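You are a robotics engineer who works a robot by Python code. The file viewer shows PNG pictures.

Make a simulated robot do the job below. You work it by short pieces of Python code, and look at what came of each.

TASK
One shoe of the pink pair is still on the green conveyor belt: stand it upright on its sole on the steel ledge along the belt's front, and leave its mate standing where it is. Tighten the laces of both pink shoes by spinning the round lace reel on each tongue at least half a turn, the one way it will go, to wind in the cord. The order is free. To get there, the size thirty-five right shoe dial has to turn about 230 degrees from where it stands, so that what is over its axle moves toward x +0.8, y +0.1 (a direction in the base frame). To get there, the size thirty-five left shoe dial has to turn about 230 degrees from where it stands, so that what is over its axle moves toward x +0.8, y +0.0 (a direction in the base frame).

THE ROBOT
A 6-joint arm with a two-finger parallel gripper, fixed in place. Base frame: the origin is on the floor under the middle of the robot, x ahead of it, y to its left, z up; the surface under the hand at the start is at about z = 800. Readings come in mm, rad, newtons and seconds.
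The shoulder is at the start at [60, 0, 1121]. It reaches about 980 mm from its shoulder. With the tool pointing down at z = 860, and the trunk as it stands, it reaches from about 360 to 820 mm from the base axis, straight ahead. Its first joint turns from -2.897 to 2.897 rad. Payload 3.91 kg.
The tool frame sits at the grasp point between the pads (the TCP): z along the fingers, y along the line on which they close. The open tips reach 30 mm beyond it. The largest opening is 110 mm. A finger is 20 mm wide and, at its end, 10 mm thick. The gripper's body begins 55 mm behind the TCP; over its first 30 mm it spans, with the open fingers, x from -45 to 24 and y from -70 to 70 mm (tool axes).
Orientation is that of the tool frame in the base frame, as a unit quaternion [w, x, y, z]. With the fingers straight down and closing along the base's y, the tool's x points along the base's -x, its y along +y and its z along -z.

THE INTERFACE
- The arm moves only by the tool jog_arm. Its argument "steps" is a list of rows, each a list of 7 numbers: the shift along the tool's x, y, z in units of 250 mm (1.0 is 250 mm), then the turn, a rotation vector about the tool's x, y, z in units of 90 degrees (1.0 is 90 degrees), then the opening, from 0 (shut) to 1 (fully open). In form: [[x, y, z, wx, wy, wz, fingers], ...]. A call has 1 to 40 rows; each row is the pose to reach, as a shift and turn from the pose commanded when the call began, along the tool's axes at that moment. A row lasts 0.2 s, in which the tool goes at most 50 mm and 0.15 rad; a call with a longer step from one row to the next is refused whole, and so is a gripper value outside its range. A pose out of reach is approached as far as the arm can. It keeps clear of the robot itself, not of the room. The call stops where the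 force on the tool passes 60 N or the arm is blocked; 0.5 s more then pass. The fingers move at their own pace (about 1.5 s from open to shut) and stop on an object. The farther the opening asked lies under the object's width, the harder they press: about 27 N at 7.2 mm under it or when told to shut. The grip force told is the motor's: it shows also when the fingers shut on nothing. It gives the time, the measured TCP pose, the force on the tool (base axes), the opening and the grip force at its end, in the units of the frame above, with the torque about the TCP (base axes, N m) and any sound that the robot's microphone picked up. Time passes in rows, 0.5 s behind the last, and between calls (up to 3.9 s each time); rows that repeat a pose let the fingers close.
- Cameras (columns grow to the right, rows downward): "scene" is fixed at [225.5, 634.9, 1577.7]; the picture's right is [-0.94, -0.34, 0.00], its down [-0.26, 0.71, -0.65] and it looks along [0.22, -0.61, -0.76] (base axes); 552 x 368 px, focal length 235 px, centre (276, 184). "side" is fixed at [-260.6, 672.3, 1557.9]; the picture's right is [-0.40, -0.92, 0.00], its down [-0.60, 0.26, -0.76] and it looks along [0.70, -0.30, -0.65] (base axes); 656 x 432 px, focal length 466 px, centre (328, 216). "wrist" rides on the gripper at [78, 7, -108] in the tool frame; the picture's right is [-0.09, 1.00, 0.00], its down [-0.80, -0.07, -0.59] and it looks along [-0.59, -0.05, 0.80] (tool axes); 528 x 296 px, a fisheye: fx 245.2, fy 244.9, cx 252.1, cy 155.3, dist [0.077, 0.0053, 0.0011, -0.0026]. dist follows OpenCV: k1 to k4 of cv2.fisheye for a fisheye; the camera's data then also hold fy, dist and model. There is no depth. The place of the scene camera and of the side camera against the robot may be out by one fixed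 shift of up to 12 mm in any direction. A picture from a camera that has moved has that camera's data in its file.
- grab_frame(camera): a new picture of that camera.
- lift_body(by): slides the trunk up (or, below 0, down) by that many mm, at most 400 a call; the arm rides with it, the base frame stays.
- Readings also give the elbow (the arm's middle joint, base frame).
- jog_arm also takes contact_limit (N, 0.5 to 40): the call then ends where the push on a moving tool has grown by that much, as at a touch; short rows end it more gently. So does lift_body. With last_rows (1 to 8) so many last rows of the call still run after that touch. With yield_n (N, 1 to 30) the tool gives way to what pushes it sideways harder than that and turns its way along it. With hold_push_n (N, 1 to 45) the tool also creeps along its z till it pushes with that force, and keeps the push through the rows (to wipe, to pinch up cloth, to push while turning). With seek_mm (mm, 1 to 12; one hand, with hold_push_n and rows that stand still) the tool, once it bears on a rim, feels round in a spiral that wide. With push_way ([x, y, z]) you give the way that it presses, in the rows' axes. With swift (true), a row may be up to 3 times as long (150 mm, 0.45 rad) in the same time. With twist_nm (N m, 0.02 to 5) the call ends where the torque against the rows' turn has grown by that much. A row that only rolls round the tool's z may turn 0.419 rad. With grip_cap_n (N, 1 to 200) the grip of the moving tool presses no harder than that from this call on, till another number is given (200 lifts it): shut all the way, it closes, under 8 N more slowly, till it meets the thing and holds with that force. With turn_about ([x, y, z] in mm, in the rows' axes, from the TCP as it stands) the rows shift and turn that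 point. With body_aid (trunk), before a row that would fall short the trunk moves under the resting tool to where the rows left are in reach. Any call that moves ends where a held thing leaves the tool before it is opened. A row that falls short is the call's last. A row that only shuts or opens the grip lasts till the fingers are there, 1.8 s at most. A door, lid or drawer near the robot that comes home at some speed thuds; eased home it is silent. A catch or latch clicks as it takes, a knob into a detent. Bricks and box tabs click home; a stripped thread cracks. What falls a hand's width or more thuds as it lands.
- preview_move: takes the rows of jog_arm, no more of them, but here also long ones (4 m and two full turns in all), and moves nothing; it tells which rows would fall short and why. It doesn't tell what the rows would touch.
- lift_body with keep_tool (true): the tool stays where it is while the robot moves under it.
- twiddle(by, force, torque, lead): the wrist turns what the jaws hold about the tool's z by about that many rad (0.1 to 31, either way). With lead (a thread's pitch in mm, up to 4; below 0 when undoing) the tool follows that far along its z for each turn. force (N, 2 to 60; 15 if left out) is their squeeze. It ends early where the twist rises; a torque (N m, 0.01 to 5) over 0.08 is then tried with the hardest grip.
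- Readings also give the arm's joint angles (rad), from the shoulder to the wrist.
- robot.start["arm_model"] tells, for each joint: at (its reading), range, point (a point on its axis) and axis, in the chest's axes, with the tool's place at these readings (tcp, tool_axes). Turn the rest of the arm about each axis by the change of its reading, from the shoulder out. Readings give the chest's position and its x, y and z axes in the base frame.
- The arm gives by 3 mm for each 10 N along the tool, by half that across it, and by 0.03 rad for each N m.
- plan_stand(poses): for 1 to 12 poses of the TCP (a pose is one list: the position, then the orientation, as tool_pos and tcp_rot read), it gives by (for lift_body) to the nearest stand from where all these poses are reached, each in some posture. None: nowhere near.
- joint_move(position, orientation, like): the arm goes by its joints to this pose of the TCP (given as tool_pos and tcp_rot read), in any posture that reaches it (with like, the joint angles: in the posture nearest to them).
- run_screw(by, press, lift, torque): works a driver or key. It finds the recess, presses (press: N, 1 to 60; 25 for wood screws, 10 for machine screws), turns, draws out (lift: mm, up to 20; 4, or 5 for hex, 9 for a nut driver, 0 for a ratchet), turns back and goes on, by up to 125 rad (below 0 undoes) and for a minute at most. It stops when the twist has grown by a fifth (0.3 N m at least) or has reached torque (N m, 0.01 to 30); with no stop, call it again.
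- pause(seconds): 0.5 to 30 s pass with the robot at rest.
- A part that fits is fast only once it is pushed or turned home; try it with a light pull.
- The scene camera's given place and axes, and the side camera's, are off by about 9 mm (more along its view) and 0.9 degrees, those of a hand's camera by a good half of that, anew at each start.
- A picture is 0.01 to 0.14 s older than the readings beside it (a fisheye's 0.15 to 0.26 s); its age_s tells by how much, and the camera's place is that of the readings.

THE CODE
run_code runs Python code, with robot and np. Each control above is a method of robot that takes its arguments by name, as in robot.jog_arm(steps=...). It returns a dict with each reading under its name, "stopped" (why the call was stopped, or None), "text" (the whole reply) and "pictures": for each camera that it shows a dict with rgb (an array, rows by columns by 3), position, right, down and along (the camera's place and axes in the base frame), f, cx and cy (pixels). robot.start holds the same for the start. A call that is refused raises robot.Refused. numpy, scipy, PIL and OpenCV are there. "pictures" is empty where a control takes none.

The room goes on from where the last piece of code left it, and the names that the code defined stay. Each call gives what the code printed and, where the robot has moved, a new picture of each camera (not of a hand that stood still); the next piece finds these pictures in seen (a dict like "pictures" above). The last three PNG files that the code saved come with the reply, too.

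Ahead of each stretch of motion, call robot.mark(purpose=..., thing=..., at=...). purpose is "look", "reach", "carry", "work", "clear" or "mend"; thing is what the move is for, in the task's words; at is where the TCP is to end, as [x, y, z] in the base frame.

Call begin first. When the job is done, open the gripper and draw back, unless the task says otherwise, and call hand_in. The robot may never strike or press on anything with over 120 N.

Request:
begin()

```text
The code runs in /workdir/runs/start0.
time_s: 0.0
tool_pos: [479.9, 78.0, 1182.9]
tcp_rot: [0.0, 0.0, 1.0, 0.0]
wrist_force: [-0.6, 0.3, 0.1]
moment: [-0.02, -0.01, 0.0]
grip_width: 110.1
grip_force: 0.1
joint angles: [-0.183, 0.099, 0.0, 1.923, 0.0, 1.119, 0.183]
elbow: [137.9, 12.6, 1514.5]
trunk travel left (down, up): [-546.0, 64.0]
chest position: [0.8, -0.8, 1120.7]
chest axes: [[1.0, -0.0002, -0.0001], [0.0002, 1.0, 0.0], [0.0001, 0.0, 1.0]]
at 0 s; pictures: scene, wrist, side
```

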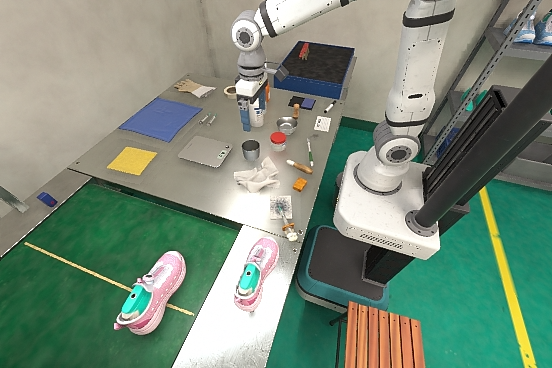

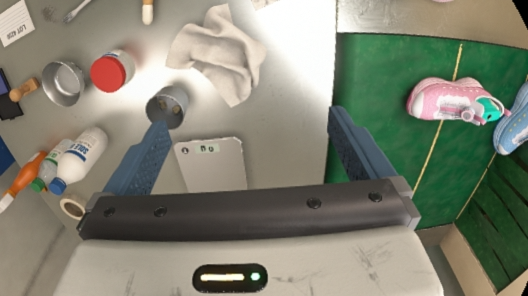

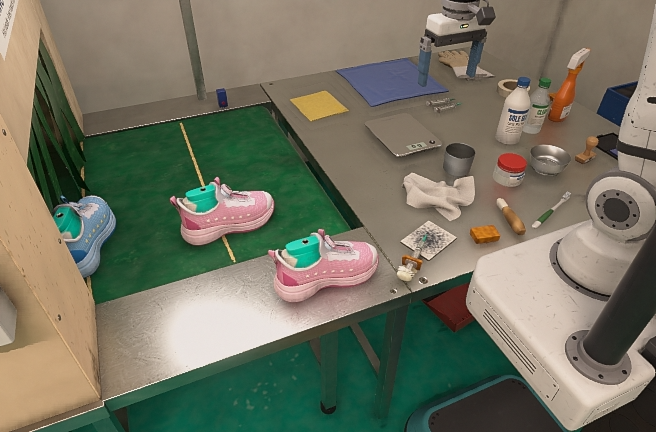

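```python
from PIL import Image
import cv2
S=robot.start
for k,v in S.items():
    if k not in('pictures',): print(k, v)
for c,p in S['pictures'].items():
    print(c,{k:(v if k!='rgb' else v.shape) for k,v in p.items()})
def crop(rgb,box,s,name,grid=None):
    im=Image.fromarray(rgb).crop(box); im=im.resize((im.width*s,im.height*s),Image.BICUBIC); im.save(name); return im
crop(S['pictures']['side']['rgb'],(150,150,400,320),5,'a.png')
crop(S['pictures']['scene']['rgb'],(100,220,300,350),6,'b.png')
crop(S['pictures']['wrist']['rgb'],(380,40,528,170),7,'c.png')
```

```text
stopped None
text time_s: 0.0
tool_pos: [479.9, 78.0, 1182.9]
tcp_rot: [0.0, 0.0, 1.0, 0.0]
wrist_force: [-0.6, 0.3, 0.1]
moment: [-0.02, -0.01, 0.0]
grip_width: 110.1
grip_force: 0.1
joint angles: [-0.183, 0.099, 0.0, 1.923, 0.0, 1.119, 0.183]
elbow: [137.9, 12.6, 1514.5]
trunk travel left (down, up): [-546.0, 64.0]
chest position: [0.8, -0.8, 1120.7]
chest axes: [[1.0, -0.0002, -0.0001], [0.0002, 1.0, 0.0], [0.0001, 0.0, 1.0]]
time_s 0.0
tool_pos [479.9, 78.0, 1182.9]
tcp_rot [0.0, 0.0, 1.0, 0.0]
wrist_force [-0.6, 0.3, 0.1]
moment [-0.02, -0.01, 0.0]
grip_width 110.1
grip_force 0.1
joint angles [-0.183, 0.099, 0.0, 1.923, 0.0, 1.119, 0.183]
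elbow [137.9, 12.6, 1514.5]
trunk travel left (down, up) [-546.0, 64.0]
chest position [0.8, -0.8, 1120.7]
chest axes [[1.0, -0.0002, -0.0001], [0.0002, 1.0, 0.0], [0.0001, 0.0, 1.0]]
arm_model {'at': [-0.18343, 0.09913, 0.0, 1.92318, -0.00017, 1.11928, 0.18361], 'range': [[-2.86234, 2.86234], [-1.46608, 2.05949], [0.0, 0.0], [0.03491, 2.56563], [-2.86234, 2.86234], [-2.00713, 2.00713], [-3.00197, 3.00197]], 'point': [[59.9, 0.0, -159.8], [59.9, 0.0, 0.2], [71.6, 2.1, 119.6], [135.8, 14.0, 394.5], [256.8, 36.5, 376.8], [479.3, 77.8, 267.1], [479.4, 77.8, 197.1]], 'axis': [[0.0001, 0.0, -1.0], [-0.1825, 0.9832, 0.0], [0.0, 0.0, 0.0], [-0.1825, 0.9832, 0.0], [0.8847, 0.1642, -0.4362], [-0.1825, 0.9832, -0.0001], [0.0002, 0.0, -1.0]], 'slides': [False, False, False, False, False, False, False], 'tcp': [479.4, 77.8, 62.1], 'tool_axes': [[-1.0, 0.0001, -0.0002], [0.0001, 1.0, 0.0], [0.0002, 0.0, -1.0]]}
scene {'position': array([ 225.5,  634.9, 1577.7]), 'right': array([-0.9398, -0.3418,  0.    ]), 'down': array([-0.2593,  0.7128, -0.6517]), 'along': array([ 0.2228, -0.6125, -0.7584]), 'f': 235.1, 'cx': 276.0, 'cy': 184.0, 'age_s': 0.072, 'rgb': (368, 552, 3)}
wrist {'position': array([ 401.4,   83.3, 1291.3]), 'right': array([ 8.600e-02,  9.963e-01, -7.000e-04]), 'down': array([ 0.8016, -0.0688,  0.594 ]), 'along': array([ 0.5916, -0.0517, -0.8045]), 'f': 245.2, 'cx': 252.1, 'cy': 155.3, 'fy': 244.9, 'dist': array([ 0.077 ,  0.0053,  0.0011, -0.0026]), 'model': 'fisheye', 'age_s': 0.199, 'rgb': (296, 528, 3)}
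side {'position': array([-260.6,  672.3, 1557.9]), 'right': array([-0.3955, -0.9185,  0.    ]), 'down': array([-0.6002,  0.2585, -0.7569]), 'along': array([ 0.6952, -0.2994, -0.6535]), 'f': 466.4, 'cx': 328.0, 'cy': 216.0, 'age_s': 0.05, 'rgb': (432, 656, 3)}
at 0 s; pictures: a.png, b.png, c.png
```

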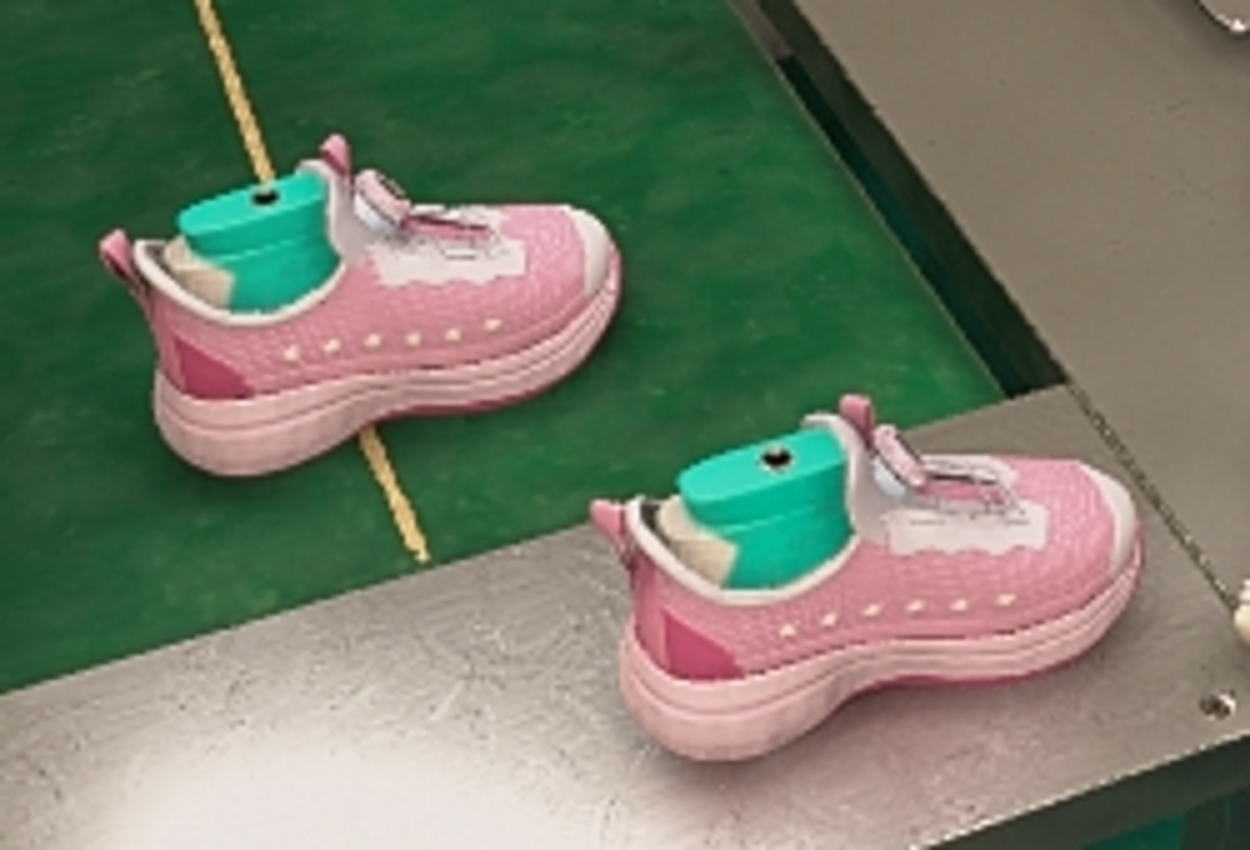

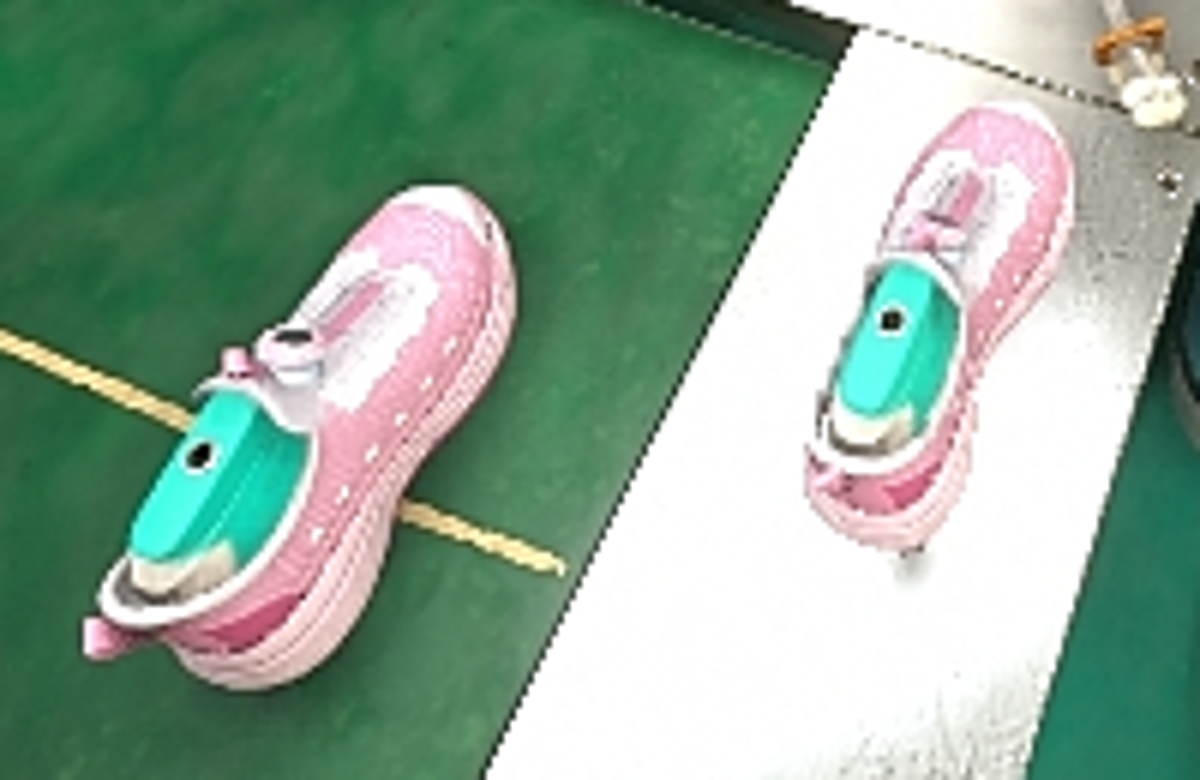

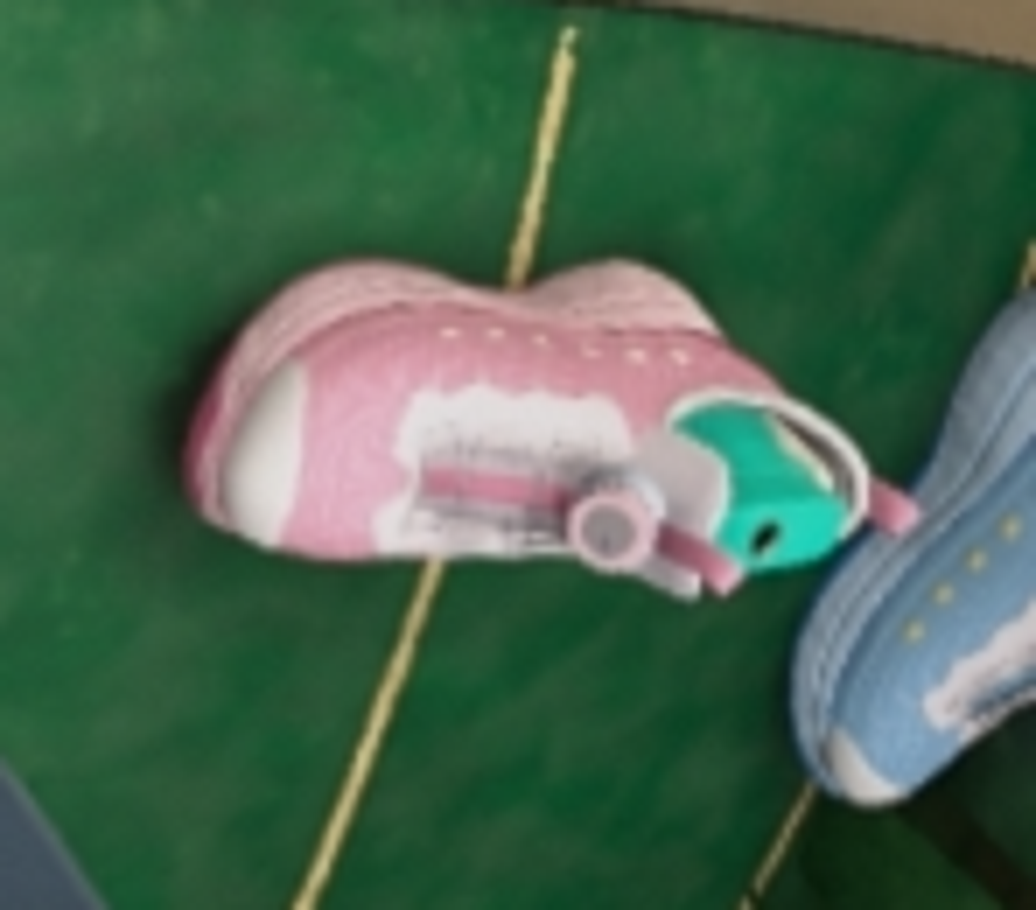

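```python
from scipy.spatial.transform import Rotation as Rot
np.set_printoptions(precision=3,suppress=True,linewidth=150)
def ray(p,uv):
    if p.get('model')=='fisheye':
        K=np.array([[p['f'],0,p['cx']],[0,p['fy'],p['cy']],[0,0,1.]])
        xd=(uv[0]-p['cx'])/p['f']; yd=(uv[1]-p['cy'])/p['fy']; rd=np.hypot(xd,yd); th=rd;k=p['dist']
        for i in range(30):
            th=th-(th*(1+k[0]*th**2+k[1]*th**4+k[2]*th**6+k[3]*th**8)-rd)/(1+3*k[0]*th**2+5*k[1]*th**4+7*k[2]*th**6+9*k[3]*th**8)
        d=np.array([np.sin(th)*xd/max(rd,1e-9),np.sin(th)*yd/max(rd,1e-9),np.cos(th)])
    else:
        d=np.array([(uv[0]-p['cx'])/p['f'],(uv[1]-p['cy'])/p['f'],1.])
    D=d[0]*np.array(p['right'])+d[1]*np.array(p['down'])+d[2]*np.array(p['along'])
    return np.array(p['position'],float),D/np.linalg.norm(D)
def proj(p,X):
    X=np.atleast_2d(X)-np.array(p['position'])
    x=X@np.array(p['right']);y=X@np.array(p['down']);z=X@np.array(p['along'])
    if p.get('model')=='fisheye':
        r=np.hypot(x,y);th=np.arctan2(r,z);k=p['dist'];td=th*(1+k[0]*th**2+k[1]*th**4+k[2]*th**6+k[3]*th**8)
        return np.c_[p['cx']+p['f']*td*x/np.maximum(r,1e-9),p['cy']+p['fy']*td*y/np.maximum(r,1e-9)]
    return np.c_[p['cx']+p['f']*x/z,p['cy']+p['f']*y/z]
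def tri(obs):
    A=np.zeros((3,3));b=np.zeros(3);R=[]
    for p,uv in obs:
        o,d=ray(p,uv);M=np.eye(3)-np.outer(d,d);A+=M;b+=M@o;R.append((o,M))
    X=np.linalg.solve(A,b)
    return X,[round(float(np.linalg.norm(M@(X-o))),1) for o,M in R]
def onz(p,uv,z):
    o,d=ray(p,uv);return o+d*(z-o[2])/d[2]
P0=S['pictures'];sd=P0['side'];sc=P0['scene'];w0=P0['wrist']
A=lambda x,y:(sd,(150+x/5,150+y/5))
B=lambda x,y:(sc,(100+x/6,220+y/6))
C=lambda x,y:(w0,(380+x/7,40+y/7))
print('belt hole',tri([A(265,198),B(198,456),C(765,538)]),tri([A(265,198),B(198,456)]))
print('belt dial',tri([A(390,187),B(293,337),C(605,528)]))
print('belt heel tab',tri([A(115,243),B(98,637),C(905,517)]))
print('belt tongue tab',tri([A(335,143),B(235,357),C(730,580)]))
print('yellow end',tri([A(422,558),B(563,570),C(568,32)]))
print('ledge hole',tri([A(777,459),B(890,320)]))
print('ledge heel tab',tri([A(604,512),B(825,477)]))
print('ledge tongue tab',tri([A(855,402),B(922,238)]))
print('ledge screw',tri([A(1217,706),B(1168,182)]))
print('ledge corner',tri([A(1066,382),B(857,28)]))
for z in (800,):
  for uv in [(363,226),(411,294),(96,304),(104,401),(250,350),(200,273)]:
    print(uv,onz(sd,uv,z))
  for uv in [(243,224),(173,367),(265,367),(299,250)]:
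    print(uv,onz(sc,uv,z))
crop(sd['rgb'],(0,0,656,432),2,'a.png')
crop(sc['rgb'],(0,0,552,368),2,'b.png')
crop(w0['rgb'],(0,0,528,296),2,'c.png')
```

```text
belt hole (array([630.169, 597.796, 910.876]), [4.1, 12.2, 8.7]) (array([661.131, 595.041, 883.88 ]), [2.4, 2.4])
belt dial (array([635.298, 539.651, 895.309]), [4.1, 12.3, 9.5])
belt heel tab (array([620.807, 666.442, 911.987]), [3.2, 10.1, 7.5])
belt tongue tab (array([632.099, 561.331, 930.954]), [5.0, 12.0, 7.8])
yellow end (array([502.304, 571.616, 784.686]), [5.3, 11.0, 9.1])
ledge hole (array([383.234, 438.849, 901.948]), [6.2, 6.2])
ledge heel tab (array([381.851, 512.22 , 901.737]), [6.5, 6.5])
ledge tongue tab (array([379.519, 405.54 , 924.946]), [6.6, 6.6])
ledge screw (array([289.513, 271.87 , 775.434]), [9.4, 9.4])
ledge corner (array([514.619, 232.717, 764.107]), [8.6, 8.6])
(363, 226) [477.975 261.754 800.   ]
(411, 294) [248.928 264.609 800.   ]
(96, 304) [480.526 868.611 800.   ]
(104, 401) [253.612 866.412 800.   ]
(250, 350) [251.854 610.062 800.   ]
(200, 273) [481.438 656.317 800.   ]
(243, 224) [503.376 238.35  800.   ]
(173, 367) [491.374 691.482 800.   ]
(265, 367) [265.399 609.296 800.   ]
(299, 250) [273.47  266.574 800.   ]
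at 0 s; pictures: a.png, b.png, c.png
```

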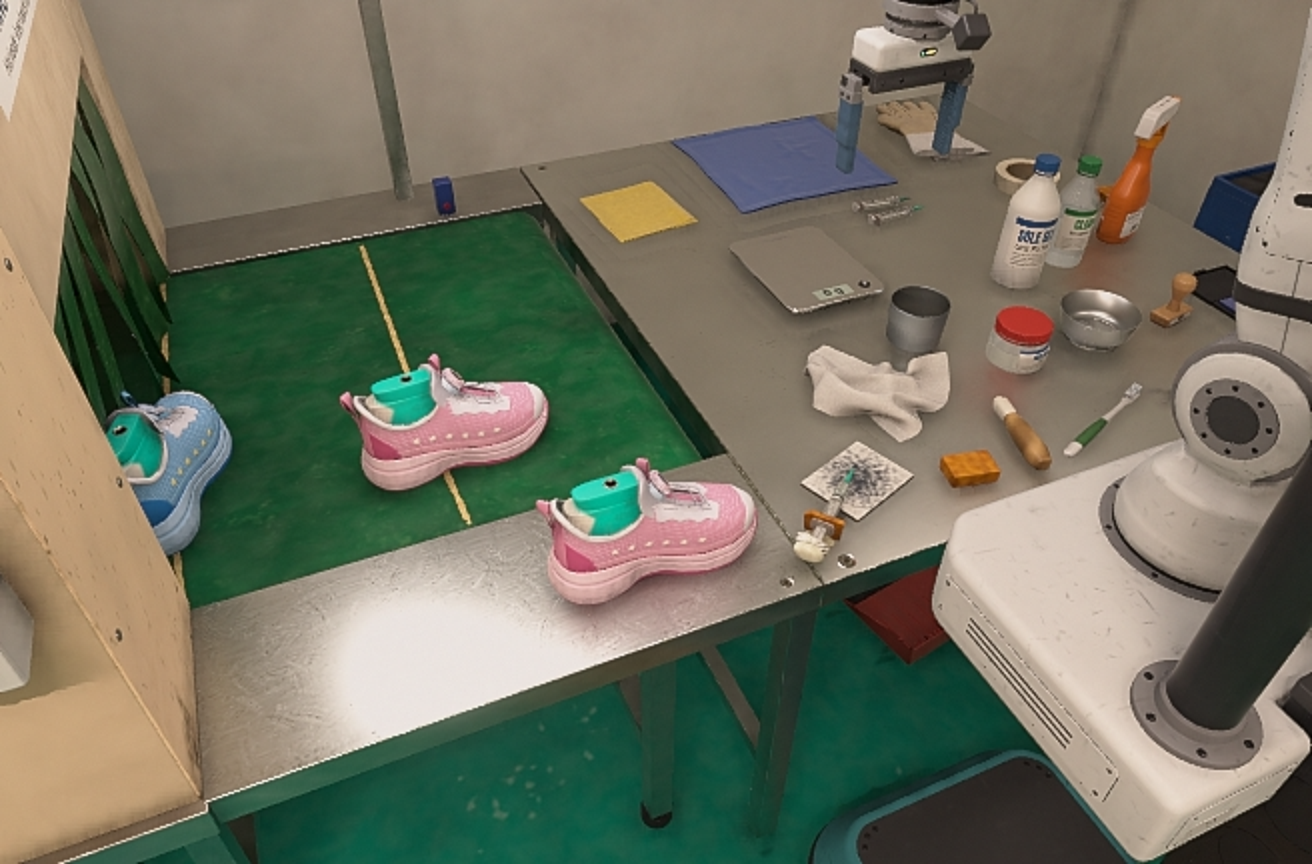

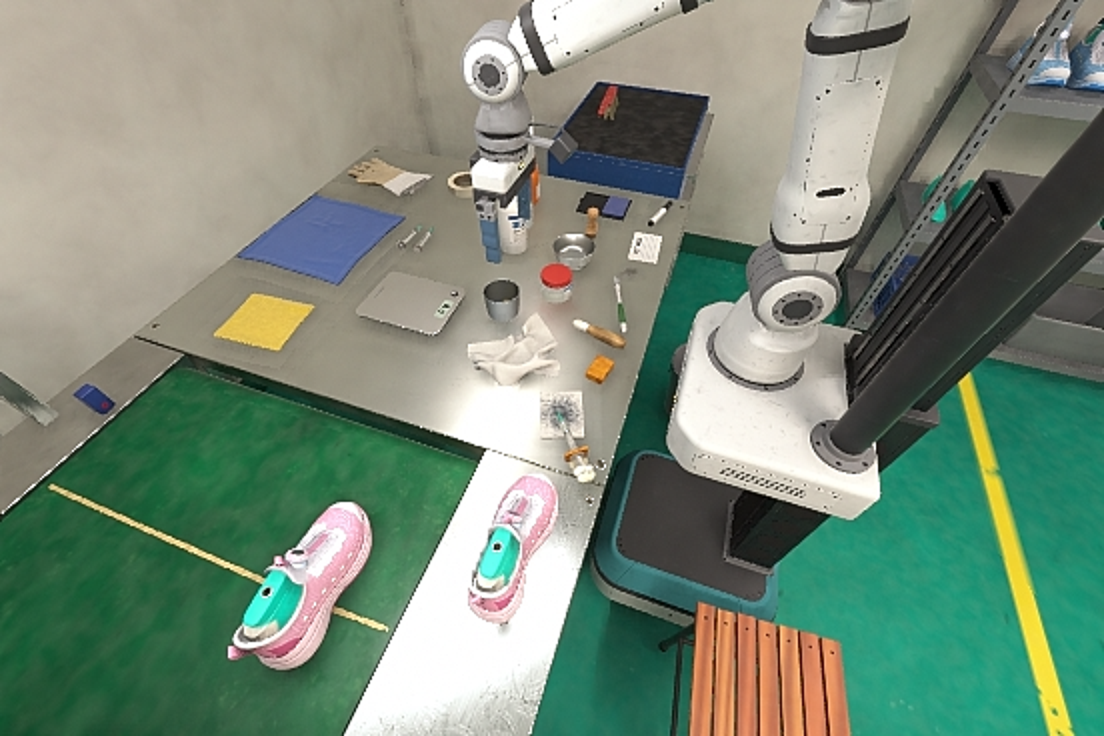

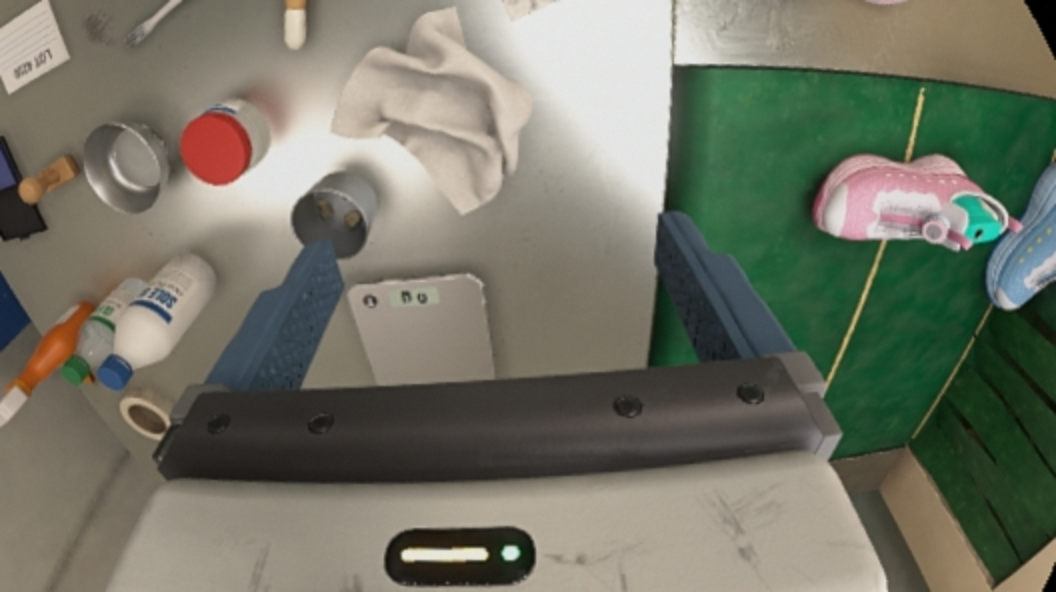

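```python
def avg(cam,n=6):
    L=[]
    for i in range(n):
        r=robot.grab_frame(camera=cam); p=r['pictures'][cam]; L.append(p['rgb'].astype(float))
    p=dict(p); p['rgb']=np.clip(np.mean(L,0)+.5,0,255).astype(np.uint8); p['r']={k:v for k,v in r.items() if k!='pictures'}; return p
from PIL import ImageDraw
def zoom(p,box,s,name=None,step=10,pts=None,gam=1.0):
    rgb=p['rgb']
    if gam!=1: rgb=(255*(rgb/255.)**gam).astype(np.uint8)
    im=Image.fromarray(rgb).crop(box); im=im.resize((im.width*s,im.height*s),Image.LANCZOS); d=ImageDraw.Draw(im)
    for x in range((box[0]//step+1)*step,box[2],step):
        X=(x-box[0])*s; d.line([X,0,X,8],fill=(255,255,0)); d.text((X+2,8),str(x),fill=(255,255,0))
    for y in range((box[1]//step+1)*step,box[3],step):
        Y=(y-box[1])*s; d.line([0,Y,8,Y],fill=(255,255,0)); d.text((10,Y-5),str(y),fill=(255,255,0))
    if pts is not None:
        for u,v in pts:
            X=(u-box[0])*s;Y=(v-box[1])*s; d.ellipse([X-1.5,Y-1.5,X+1.5,Y+1.5],fill=(0,0,255))
    if name: im.save(name)
    return im
sd=avg('side');sc=avg('scene');w0=avg('wrist')
print(w0['r'])
zoom(sd,(250,0,560,310),4,'a.png',20)
zoom(sc,(60,40,340,270),5,'b.png',20)
zoom(w0,(120,0,400,210),5,'c.png',20)
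```

```text
{'stopped': None, 'text': 'taken', 'taken': ''}
at 0 s; pictures: a.png, b.png, c.png
```

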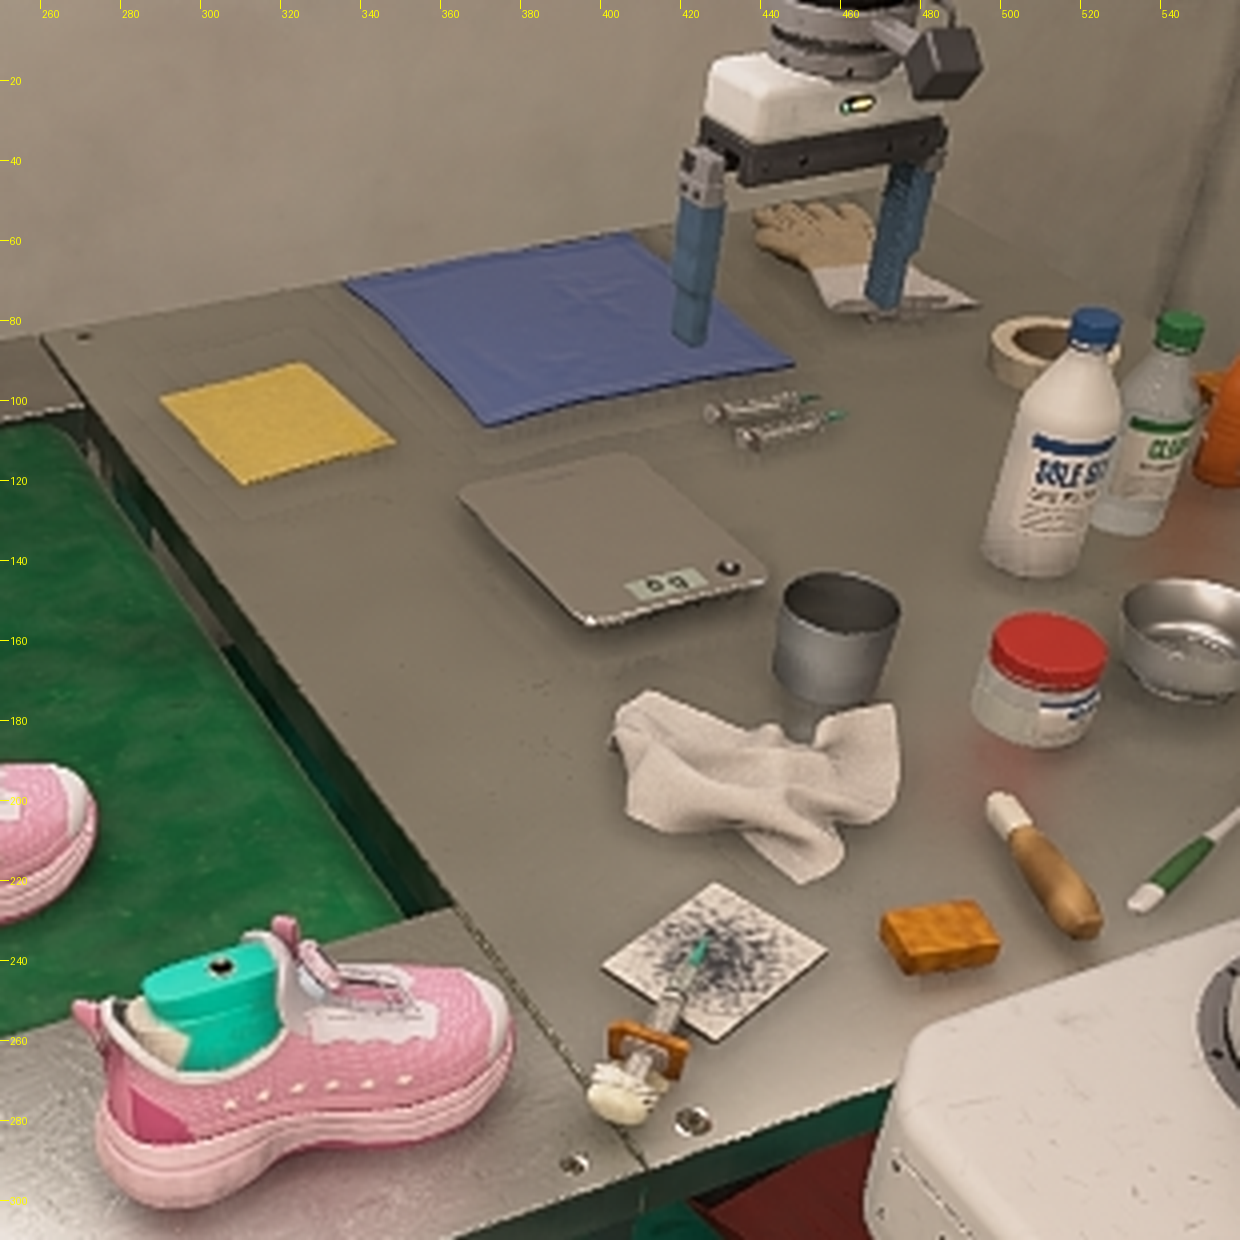

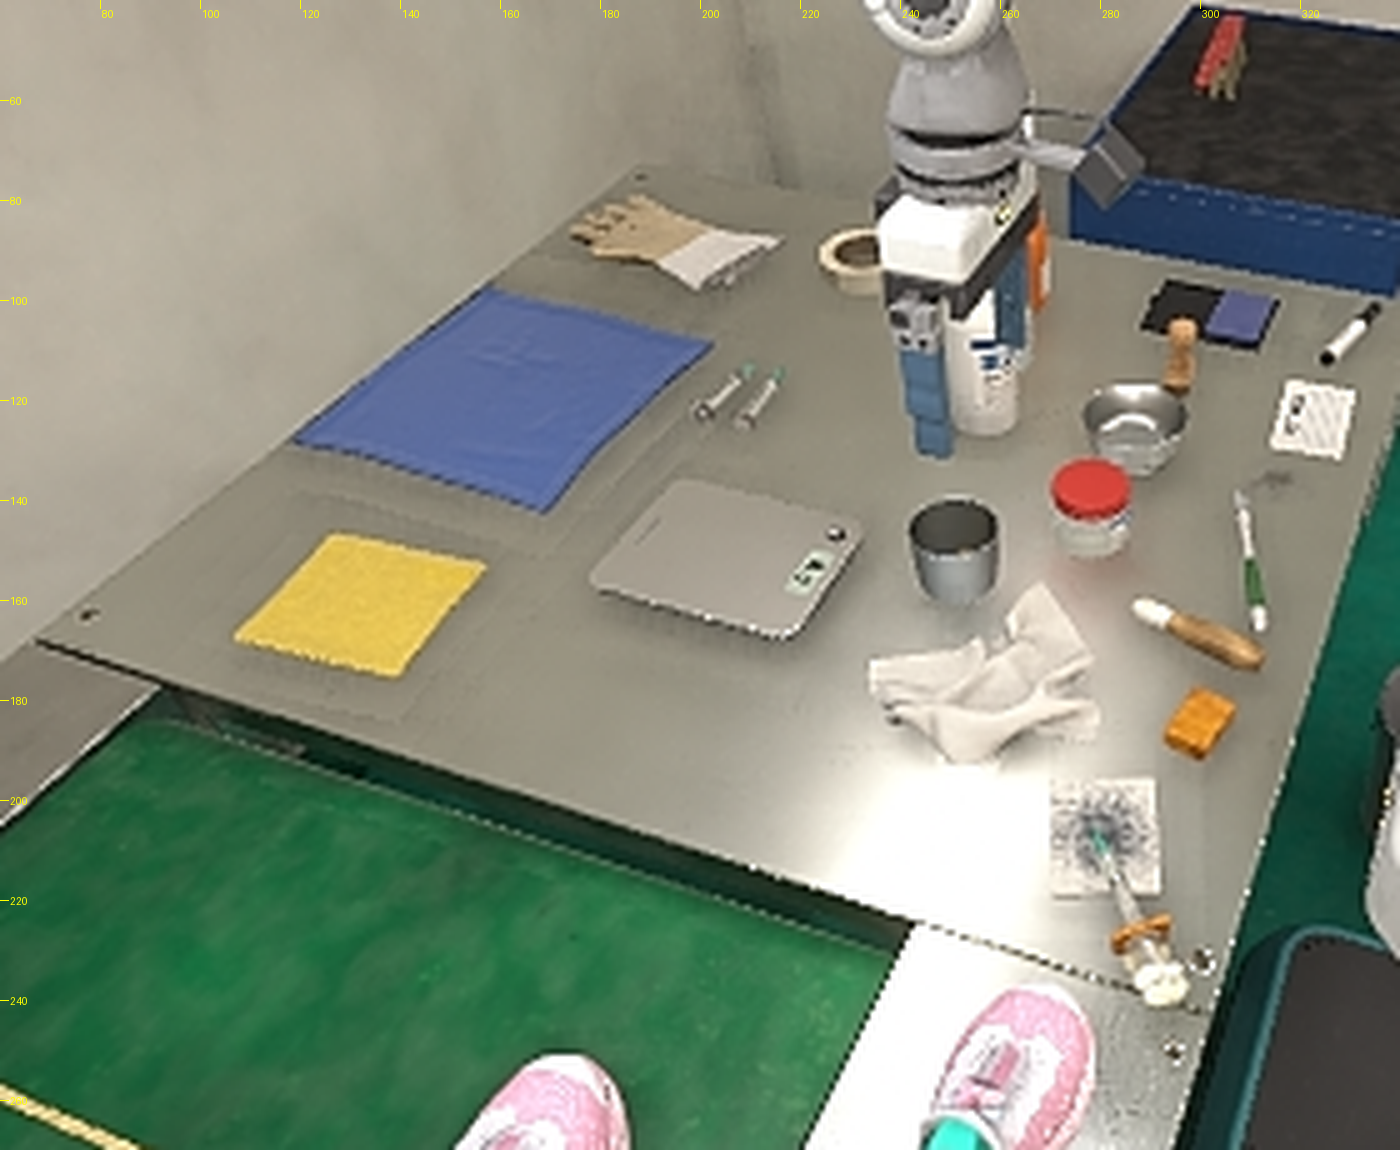

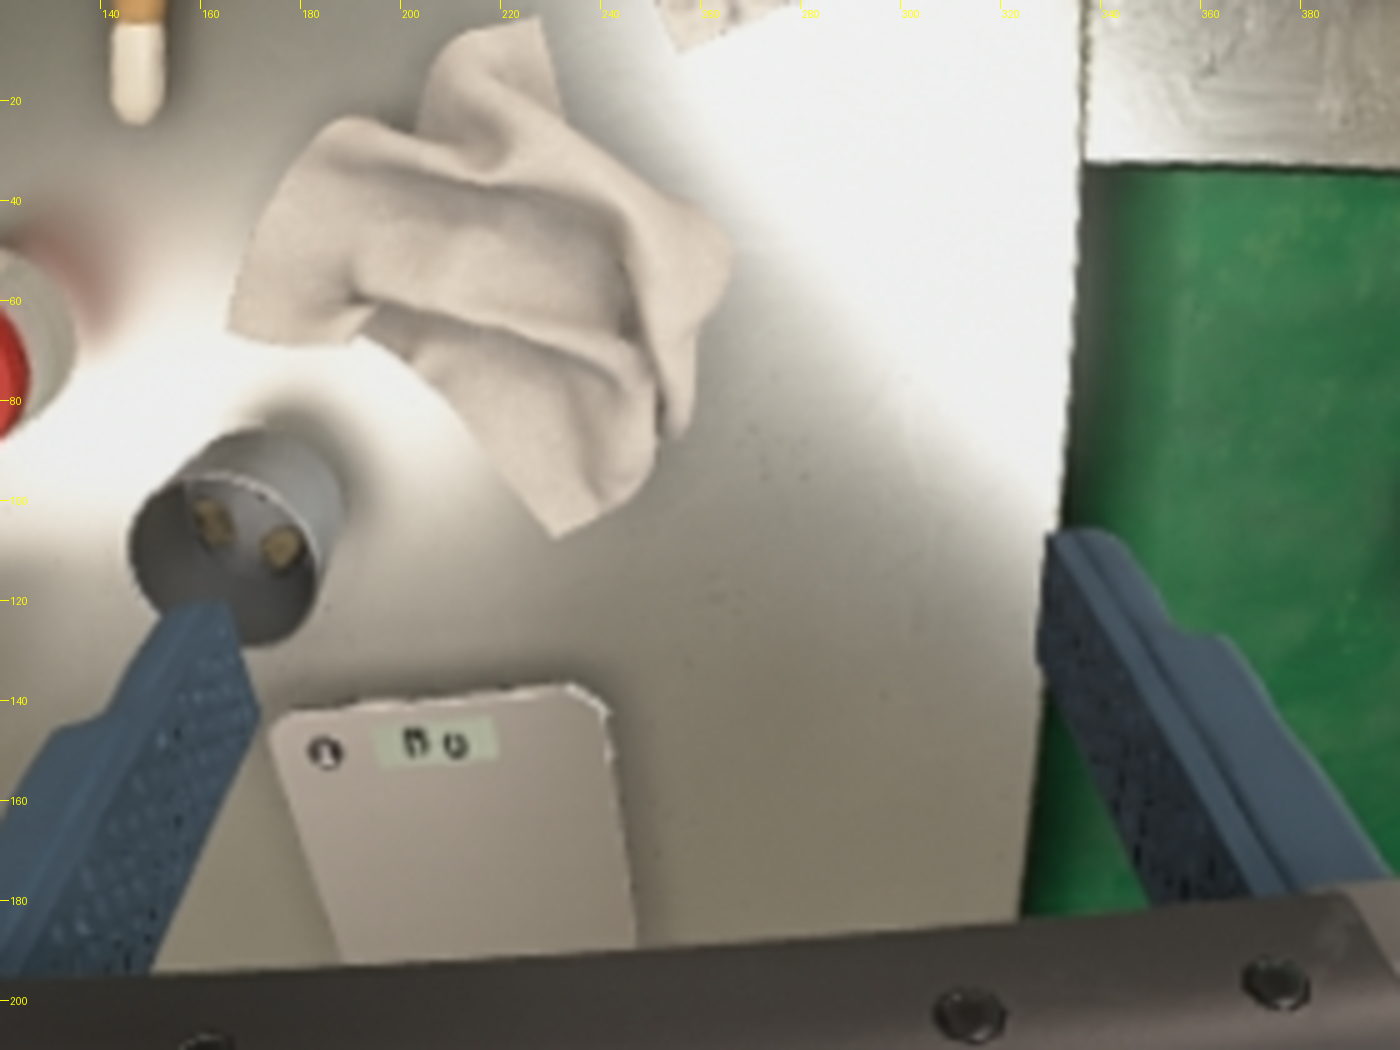

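```python
from scipy.optimize import least_squares
def q2R(q): return Rot.from_quat([q[1],q[2],q[3],q[0]]).as_matrix()
def R2q(R):
    q=Rot.from_matrix(R).as_quat(); return [q[3],q[0],q[1],q[2]]
def camR(p):
    M=np.c_[p['right'],p['down'],p['along']]; u,s,vt=np.linalg.svd(M); return u@vt
R0=q2R(S['tcp_rot']);T0=np.array(S['tool_pos'])
Rtc=R0.T@camR(w0); ttc=R0.T@(w0['position']-T0); print(Rtc,ttc)
views={'sd':sd,'sc':sc,'w0':w0}
a=lambda x,y:('sd',(250+x/4,y/4)); b=lambda x,y:('sc',(60+x/5,40+y/5)); c=lambda x,y:('w0',(120+x/5,y/5))
A=lambda x,y:('sd',(150+x/5,150+y/5));B=lambda x,y:('sc',(100+x/6,220+y/6));C=lambda x,y:('w0',(380+x/7,40+y/7))
a2=lambda x,y:('sd',(x/2,y/2));b2=lambda x,y:('sc',(x/2,y/2));c2=lambda x,y:('w0',(x/2,y/2))
OBS={
'Rhole':[A(265,198),B(198,456),C(765,538)],
'Rdial':[A(390,187),B(293,337),C(605,528)],
'Rheeltab':[A(115,243),B(98,637),C(905,517)],
'Rtab':[A(335,143),B(235,357),C(730,580)],
'yend':[A(422,560),B(565,571),C(568,28)],
'yfar':[a2(362,246),b2(50,486)],
'Lhole':[A(777,459),B(890,320)],
'Lheeltab':[A(604,512),B(825,477)],
'Ltab':[A(855,402),B(922,238)],
'scr1':[a(573,1164),b(1174,1050)],
'scr2':[a(693,1121),b(1203,962)],
'scr3':[a(84,336),b(89,614)],
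'corner':[a(456,907),b(913,922),c(1085,160)],
'y1':[a(160,400),b(233,637)],'y2':[a(303,362),b(331,534)],'y3':[a(397,441),b(488,565)],'y4':[a(244,485),b(399,677)],
'b1':[a(343,284),b(293,441)],'b2':[a(629,232),b(488,286)],'b3':[a(796,364),b(715,344)],'b4':[a(486,426),b(546,513)],
'btn':[a(728,568),b(836,534),c(325,752)],
'lcd':[a(667,584),b(812,572),c(436,743)],
'card1':[a(714,882),b(1050,780),c(682,53)],'card2':[a(829,950),b(1155,778)],'card3':[a(716,1041),b(1162,894)],'card4':[a(601,966),b(1053,897)],
'red':[a(1049,643),b(1091,484),c2(213,150)],
'cup':[a(841,602),b(954,525),c(222,560)],
'rag1':[a(891,704),b(1041,583),c(228,328)],
}
PLANE=['scr1','scr2','scr3','corner','y1','y2','y3','y4','card1','card2','card3','card4']
KNOWN=[(T0+R0@np.array([10,-55,30]),c(223,601),1.0),(T0+R0@np.array([-10,-55,30]),c(261,710),1.0),(T0+R0@np.array([10,55,30]),c(1046,536),1.0),(T0+R0@np.array([-10,55,30]),c(1037,660),1.0),
(T0+R0@np.array([0,60,30]),a(690,341),1.),(T0+R0@np.array([0,-60,30]),a(881,303),1.),(T0+R0@np.array([0,64,30]),b(935,456),1.),(w0['position'],a(946,62),3),(w0['position'],b(1110,165),3)]
for X,(v,uv),s in KNOWN: print(v,uv,proj(views[v],X))
def corr(p,x,kind):
    i={'sd':0,'sc':6}.get(kind,12); q=dict(p); R=camR(p)
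    q['position']=np.array(p['position'])+R@x[i:i+3]; R=R@Rot.from_rotvec(x[i+3:i+6]).as_matrix()
    q['right'],q['down'],q['along']=R.T; return q
def BA(sig=0.5):
    names=list(OBS); X0=[tri([(views[v],uv) for v,uv in OBS[n]])[0] for n in names]
    def f(x):
        V={k:corr(p,x,k) for k,p in views.items()}; r=[]
        for i,n in enumerate(names):
            X=x[19+3*i:22+3*i]
            for v,uv in OBS[n]: r+=list((proj(V[v],X)[0]-uv)/sig)
            if n in PLANE: r.append((X[2]-x[18])/1.0)
        for X,(v,uv),s in KNOWN: r+=list((proj(V[v],X)[0]-uv)/s)
        r+=list(x[:18]/np.array([8,8,10,.01,.01,.01]*2+[3,3,4,.006,.006,.006])); r.append((x[18]-800)/8)
        return np.array(r)
    s=least_squares(f,np.r_[np.zeros(18),800,np.ravel(X0)],loss='soft_l1',x_scale='jac')
    x=s.x; print(x[:18].reshape(3,6),x[18]); V={k:corr(p,x,k) for k,p in views.items()}
    PT={n:x[19+3*i:22+3*i] for i,n in enumerate(names)}
    for n in names: print(n,PT[n].round(1),[round(float(np.linalg.norm(proj(V[v],PT[n])[0]-uv)),1) for v,uv in OBS[n]])
    print([ (proj(V[v],X)[0]-uv).round(1).tolist() for X,(v,uv),s_ in KNOWN])
    return x,V,PT
XC,V,PT=BA()
```

```text
[[-0.086 -0.802 -0.592]
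 [ 0.996 -0.069 -0.052]
 [ 0.001 -0.594  0.805]] [  78.5    5.3 -108.4]
w0 (164.6, 120.2) [[169.478 119.979]]
w0 (172.2, 142.0) [[177.011 145.104]]
w0 (329.2, 107.2) [[339.382 107.052]]
w0 (327.4, 132.0) [[336.367 133.698]]
sd (422.5, 85.25) [[426.245  78.964]]
sd (470.25, 75.75) [[475.331  69.179]]
sc (247.0, 131.2) [[251.614 135.491]]
sd (486.5, 15.5) [[488.593  15.932]]
sc (282.0, 73.0) [[285.189  84.246]]
[[ 5.437 -4.586 -6.33   0.003  0.003 -0.005]
 [ 4.097  4.789  8.072 -0.01   0.011  0.003]
 [ 4.616  0.317 -4.866 -0.006  0.003  0.002]] 807.4825330035167
Rhole [617.9 593.3 922.4] [0.2, 0.3, 0.1]
Rdial [622.8 536.2 907.1] [0.4, 0.1, 0.4]
Rheeltab [609.1 660.8 923.4] [0.1, 0.2, 0.3]
Rtab [619.7 557.4 942.3] [0.3, 0.2, 0.3]
yend [492.1 568.9 796.8] [0.2, 0.0, 0.3]
yfar [1170.9  571.   799.9] [0.1, 0.1]
Lhole [363.4 443.2 927.3] [0.1, 0.2]
Lheeltab [362.9 513.8 926.2] [0.4, 0.6]
Ltab [359.8 411.3 949.5] [0.1, 0.2]
scr1 [270.9 283.6 807.3] [0.3, 0.4]
scr2 [271.1 210.2 807.5] [0.1, 0.2]
scr3 [1320.9  212.2  807.5] [0.3, 0.3]
corner [478.9 248.7 806.6] [0.8, 1.1, 0.2]
y1 [1175.1  190.6  807.4] [0.2, 0.2]
y2 [1194.2   46.8  807.4] [0.2, 0.3]
y3 [1024.2   32.   807.5] [0.2, 0.3]
y4 [1004.7  178.9  807.5] [0.1, 0.1]
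b1 [1338.5  -57.9  806.5] [0.0, 0.0]
b2 [1340.7 -382.5  808.2] [0.0, 0.1]
b3 [1013.2 -363.3  810.5] [0.0, 0.0]
b4 [1015.8  -48.3  809.7] [0.2, 0.3]
btn [ 722.2 -101.   823.2] [0.1, 0.2, 0.1]
lcd [720.  -45.4 824.4] [0.2, 0.3, 0.3]
card1 [432.3  94.2 807.9] [0.4, 0.0, 0.2]
card2 [354.2  63.5 807.7] [0.2, 0.3]
card3 [316.6 166.3 807.6] [0.2, 0.2]
card4 [394.  195.9 807.8] [0.5, 0.5]
red [ 500.2 -202.2  867. ] [0.1, 0.3, 0.1]
cup [ 595.5 -103.2  867.6] [0.2, 0.7, 0.3]
rag1 [508.3 -85.6 843.5] [0.1, 0.3, 0.1]
[[0.1, -0.8], [0.1, 1.7], [0.3, -1.0], [-0.3, 0.2], [-0.4, -0.8], [0.6, -0.8], [-0.0, -0.3], [-3.0, 7.5], [-1.3, 5.3]]
at 0 s; pictures: none, as the robot has not moved
```

```python
AM=S['arm_model'];CH=np.array(S['chest position'])
def FK(q,ch=None,allp=False):
    R=np.eye(3);t=np.zeros(3);P=[]
    for i in range(7):
        p=np.array(AM['point'][i]);ax=np.array(AM['axis'][i]); P.append(R@p+t+(CH if ch is None else ch))
        if np.linalg.norm(ax)<.5: continue
        Ri=Rot.from_rotvec(ax/np.linalg.norm(ax)*(q[i]-AM['at'][i])).as_matrix()
        t=t+R@(p-Ri@p);R=R@Ri
    o=(R@np.array(AM['tcp'])+t+(CH if ch is None else ch),R@np.array(AM['tool_axes']).T)
    return o+(np.array(P),) if allp else o
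def IK(p,R,q0,ch=None):
    idx=[0,1,3,4,5,6]
    def f(x):
        q=np.zeros(7);q[idx]=x;pp,RR=FK(q,ch);return np.r_[pp-p,200*Rot.from_matrix(RR@R.T).as_rotvec()]
    s=least_squares(f,np.array(q0)[idx]);q=np.zeros(7);q[idx]=s.x;return q,round(float(np.linalg.norm(s.fun)),1)
def toolR(yaw,tilt,phi):
    # yaw: toe heading from -y toward +x (deg); tilt of axis from the vertical; phi roll (0 = camera on top)
    y,t=np.radians([yaw,tilt]);fw=np.array([np.sin(y),-np.cos(y),0]);up=np.array([0,0,1.])
    z=-(np.sin(t)*fw+np.cos(t)*up);x=-np.cos(t)*fw+np.sin(t)*up
    return np.c_[x,np.cross(z,x),z]@Rot.from_rotvec([0,0,np.radians(phi)]).as_matrix()
q0=np.array(S['joint angles'])
DL=np.array([361.5,386,912]);DR=np.array([622.8,536.2,907.1])
for D,yaw in((DL,-1),(DR,7)):
  for back in (25,70,120):
    q=q0
    for phi in(-90,-115,-57,0,57,115):
        R=toolR(yaw,53,phi);q,e=IK(D-back*R[:,2],R,q);print(back,phi,q,e)
for tilt in (10,20,25,30,35,45):
    R=toolR(7,tilt,0);print(tilt,IK(np.array([620,575,890]),R,[-.7,.9,.9,0,1.2,2]))
```

```text
25 -90 [-0.599  0.664  0.     2.351  2.101  0.856 -1.434] 0.0
25 -115 [-0.599  0.664  0.     2.351  2.101  0.856 -1.87 ] 0.0
25 -57 [-0.599  0.664  0.     2.351  2.101  0.856 -0.858] 0.0
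25 0 [-0.599  0.664  0.     2.351  2.101  0.856  0.137] 0.0
25 57 [-0.599  0.664  0.     2.351  2.101  0.856  1.132] 0.0
25 115 [-0.599  0.664  0.     2.351  2.101  0.856  2.144] 0.0
70 -90 [-0.513  0.569  0.     2.42   1.991  0.855 -1.396] 0.0
70 -115 [-0.513  0.569  0.     2.42   1.991  0.855 -1.833] 0.0
70 -57 [-0.513  0.569  0.     2.42   1.991  0.855 -0.82 ] 0.0
70 0 [-0.513  0.569  0.     2.42   1.991  0.855  0.174] 0.0
70 57 [-0.513  0.569  0.     2.42   1.991  0.855  1.169] 0.0
70 115 [-0.513  0.569  0.     2.42   1.991  0.855  2.181] 0.0
120 -90 [-0.406  0.46   0.     2.48   1.84   0.856 -1.327] 0.0
120 -115 [-0.406  0.46   0.     2.48   1.84   0.856 -1.763] 0.0
120 -57 [-0.406  0.46   0.     2.48   1.84   0.856 -0.751] 0.0
120 0 [-0.406  0.46   0.     2.48   1.84   0.856  0.244] 0.0
120 57 [-0.406  0.46   0.     2.48   1.84   0.856  1.239] 0.0
120 115 [-0.406  0.46   0.     2.48   1.84   0.856  2.251] 0.0
25 -90 [-0.545  1.13   0.     1.148  1.247  0.876 -0.446] 0.0
25 -115 [-0.545  1.13   0.     1.148  1.247  0.876 -0.882] 0.0
25 -57 [-0.545  1.13   0.     1.148  1.247  0.876  0.13 ] 0.0
25 0 [-0.545  1.13   0.     1.148  1.247  0.876  1.125] 0.0
25 57 [-0.545  1.13   0.     1.148  1.247  0.876  2.12 ] 0.0
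25 115 [-0.546  1.13   0.     1.148  1.247  0.876  3.132] 0.0
70 -90 [-0.497  1.05   0.     1.237  1.232  0.908 -0.472] 0.0
70 -115 [-0.497  1.05   0.     1.237  1.232  0.908 -0.908] 0.0
70 -57 [-0.497  1.05   0.     1.237  1.232  0.908  0.104] 0.0
70 0 [-0.497  1.05   0.     1.237  1.232  0.908  1.099] 0.0
70 57 [-0.497  1.05   0.     1.237  1.232  0.908  2.094] 0.0
70 115 [-0.497  1.05   0.     1.237  1.232  0.908  3.106] 0.0
120 -90 [-0.44   0.97   0.     1.313  1.202  0.95  -0.485] 0.0
120 -115 [-0.44   0.97   0.     1.313  1.202  0.95  -0.922] 0.0
120 -57 [-0.44   0.97   0.     1.313  1.202  0.95   0.091] 0.0
120 0 [-0.44   0.97   0.     1.313  1.203  0.95   1.085] 0.0
120 57 [-0.44   0.97   0.     1.313  1.203  0.95   2.08 ] 0.0
120 115 [-0.44   0.97   0.     1.313  1.203  0.95   3.093] 0.0
Traceback (most recent call last):
  File "code5", line 30, in <module>
    R=toolR(7,tilt,0);print(tilt,IK(np.array([620,575,890]),R,[-.7,.9,.9,0,1.2,2]))
                                 ~~^^^^^^^^^^^^^^^^^^^^^^^^^^^^^^^^^^^^^^^^^^^^^^^
  File "code5", line 16, in IK
    s=least_squares(f,np.array(q0)[idx]);q=np.zeros(7);q[idx]=s.x;return q,round(float(np.linalg.norm(s.fun)),1)
                      ~~~~~~~~~~~~^^^^^
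IndexError: index 6 is out of bounds for axis 0 with size 6
at 0 s; pictures: none, as the robot has not moved
```

```python
CMD={'p':T0.copy(),'R':R0.copy(),'g':1.0}
LAST=[S]
def rows_to(poses):
    return [list(CMD['R'].T@(p-CMD['p'])/250)+list(Rot.from_matrix(CMD['R'].T@R).as_rotvec()/(np.pi/2))+[float(g)] for p,R,g in poses]
def line(p,R,g,v=35,w=0.11,nmin=3,p0=None,Rs=None,g0=None):
    p0=CMD['p'] if p0 is None else p0;Rs=CMD['R'] if Rs is None else Rs;g0=CMD['g'] if g0 is None else g0
    rv=Rot.from_matrix(Rs.T@R).as_rotvec();n=int(max(nmin,np.ceil(1.3*np.linalg.norm(p-p0)/v),np.ceil(1.3*np.linalg.norm(rv)/w)))
    t=(np.arange(n)+.5)/n;vel=np.minimum(1,np.minimum(t,1-t)/0.22);s=np.cumsum(vel)/vel.sum()
    return [(p0+(p-p0)*k,Rs@Rot.from_rotvec(rv*k).as_matrix(),g) for k in s]
def run(poses,show=True,**kw):
    rows=[[float(x) for x in r] for r in rows_to(poses)]
    r=robot.jog_arm(steps=rows,**kw);LAST.append(r)
    if r['stopped']: CMD.update(p=np.array(r['tool_pos']),R=q2R(r['tcp_rot']),g=poses[-1][2])
    else: CMD.update(p=poses[-1][0].copy(),R=poses[-1][1].copy(),g=poses[-1][2])
    if show: print(r['text']); print('err',np.array(r['tool_pos'])-poses[-1][0],Rot.from_matrix(poses[-1][1].T@q2R(r['tcp_rot'])).as_rotvec())
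    return r
R=toolR(-1,53,-90);ps=line(DL-130*R[:,2],R,0.42)
print(len(ps),robot.preview_move(steps=[[float(x) for x in r] for r in rows_to(ps)])['text'])
robot.mark(purpose='reach',thing='lace reel of the pink shoe on the ledge',at=[float(x) for x in DL-24*R[:,2]])
r=run(ps)
w1=avg('wrist');views['w1']=w1
zoom(w1,(130,0,430,200),4,'a.png',20,pts=proj(corr(w1,XC,'w'),[DL,PT['Ltab'],PT['Lhole']]))
```

```text
12 every row is in reach
time_s: 2.9
tool_pos: [359.7, 283.7, 990.5]
tcp_rot: [0.005, 0.009, 0.895, 0.447]
wrist_force: [0.5, -0.9, -0.5]
moment: [-0.02, 0.0, -0.03]
grip_width: 46.7
grip_force: 0.0
joint angles: [-0.386, 0.44, 0.0, 2.489, 1.815, 0.857, -1.314]
elbow: [248.2, 78.2, 1466.6]
joints allow a turn about the tool's z of: [4.189, -1.571]
trunk travel left (down, up): [-546.0, 64.0]
chest position: [0.7, -0.9, 1120.7]
chest axes: [[1.0, -0.0002, 0.0], [0.0002, 1.0, 0.0001], [0.0, -0.0001, 1.0]]
err [0.012 1.507 0.264] [-0.001 -0.003  0.001]
at 3 s; pictures: scene, wrist, side, a.png
```

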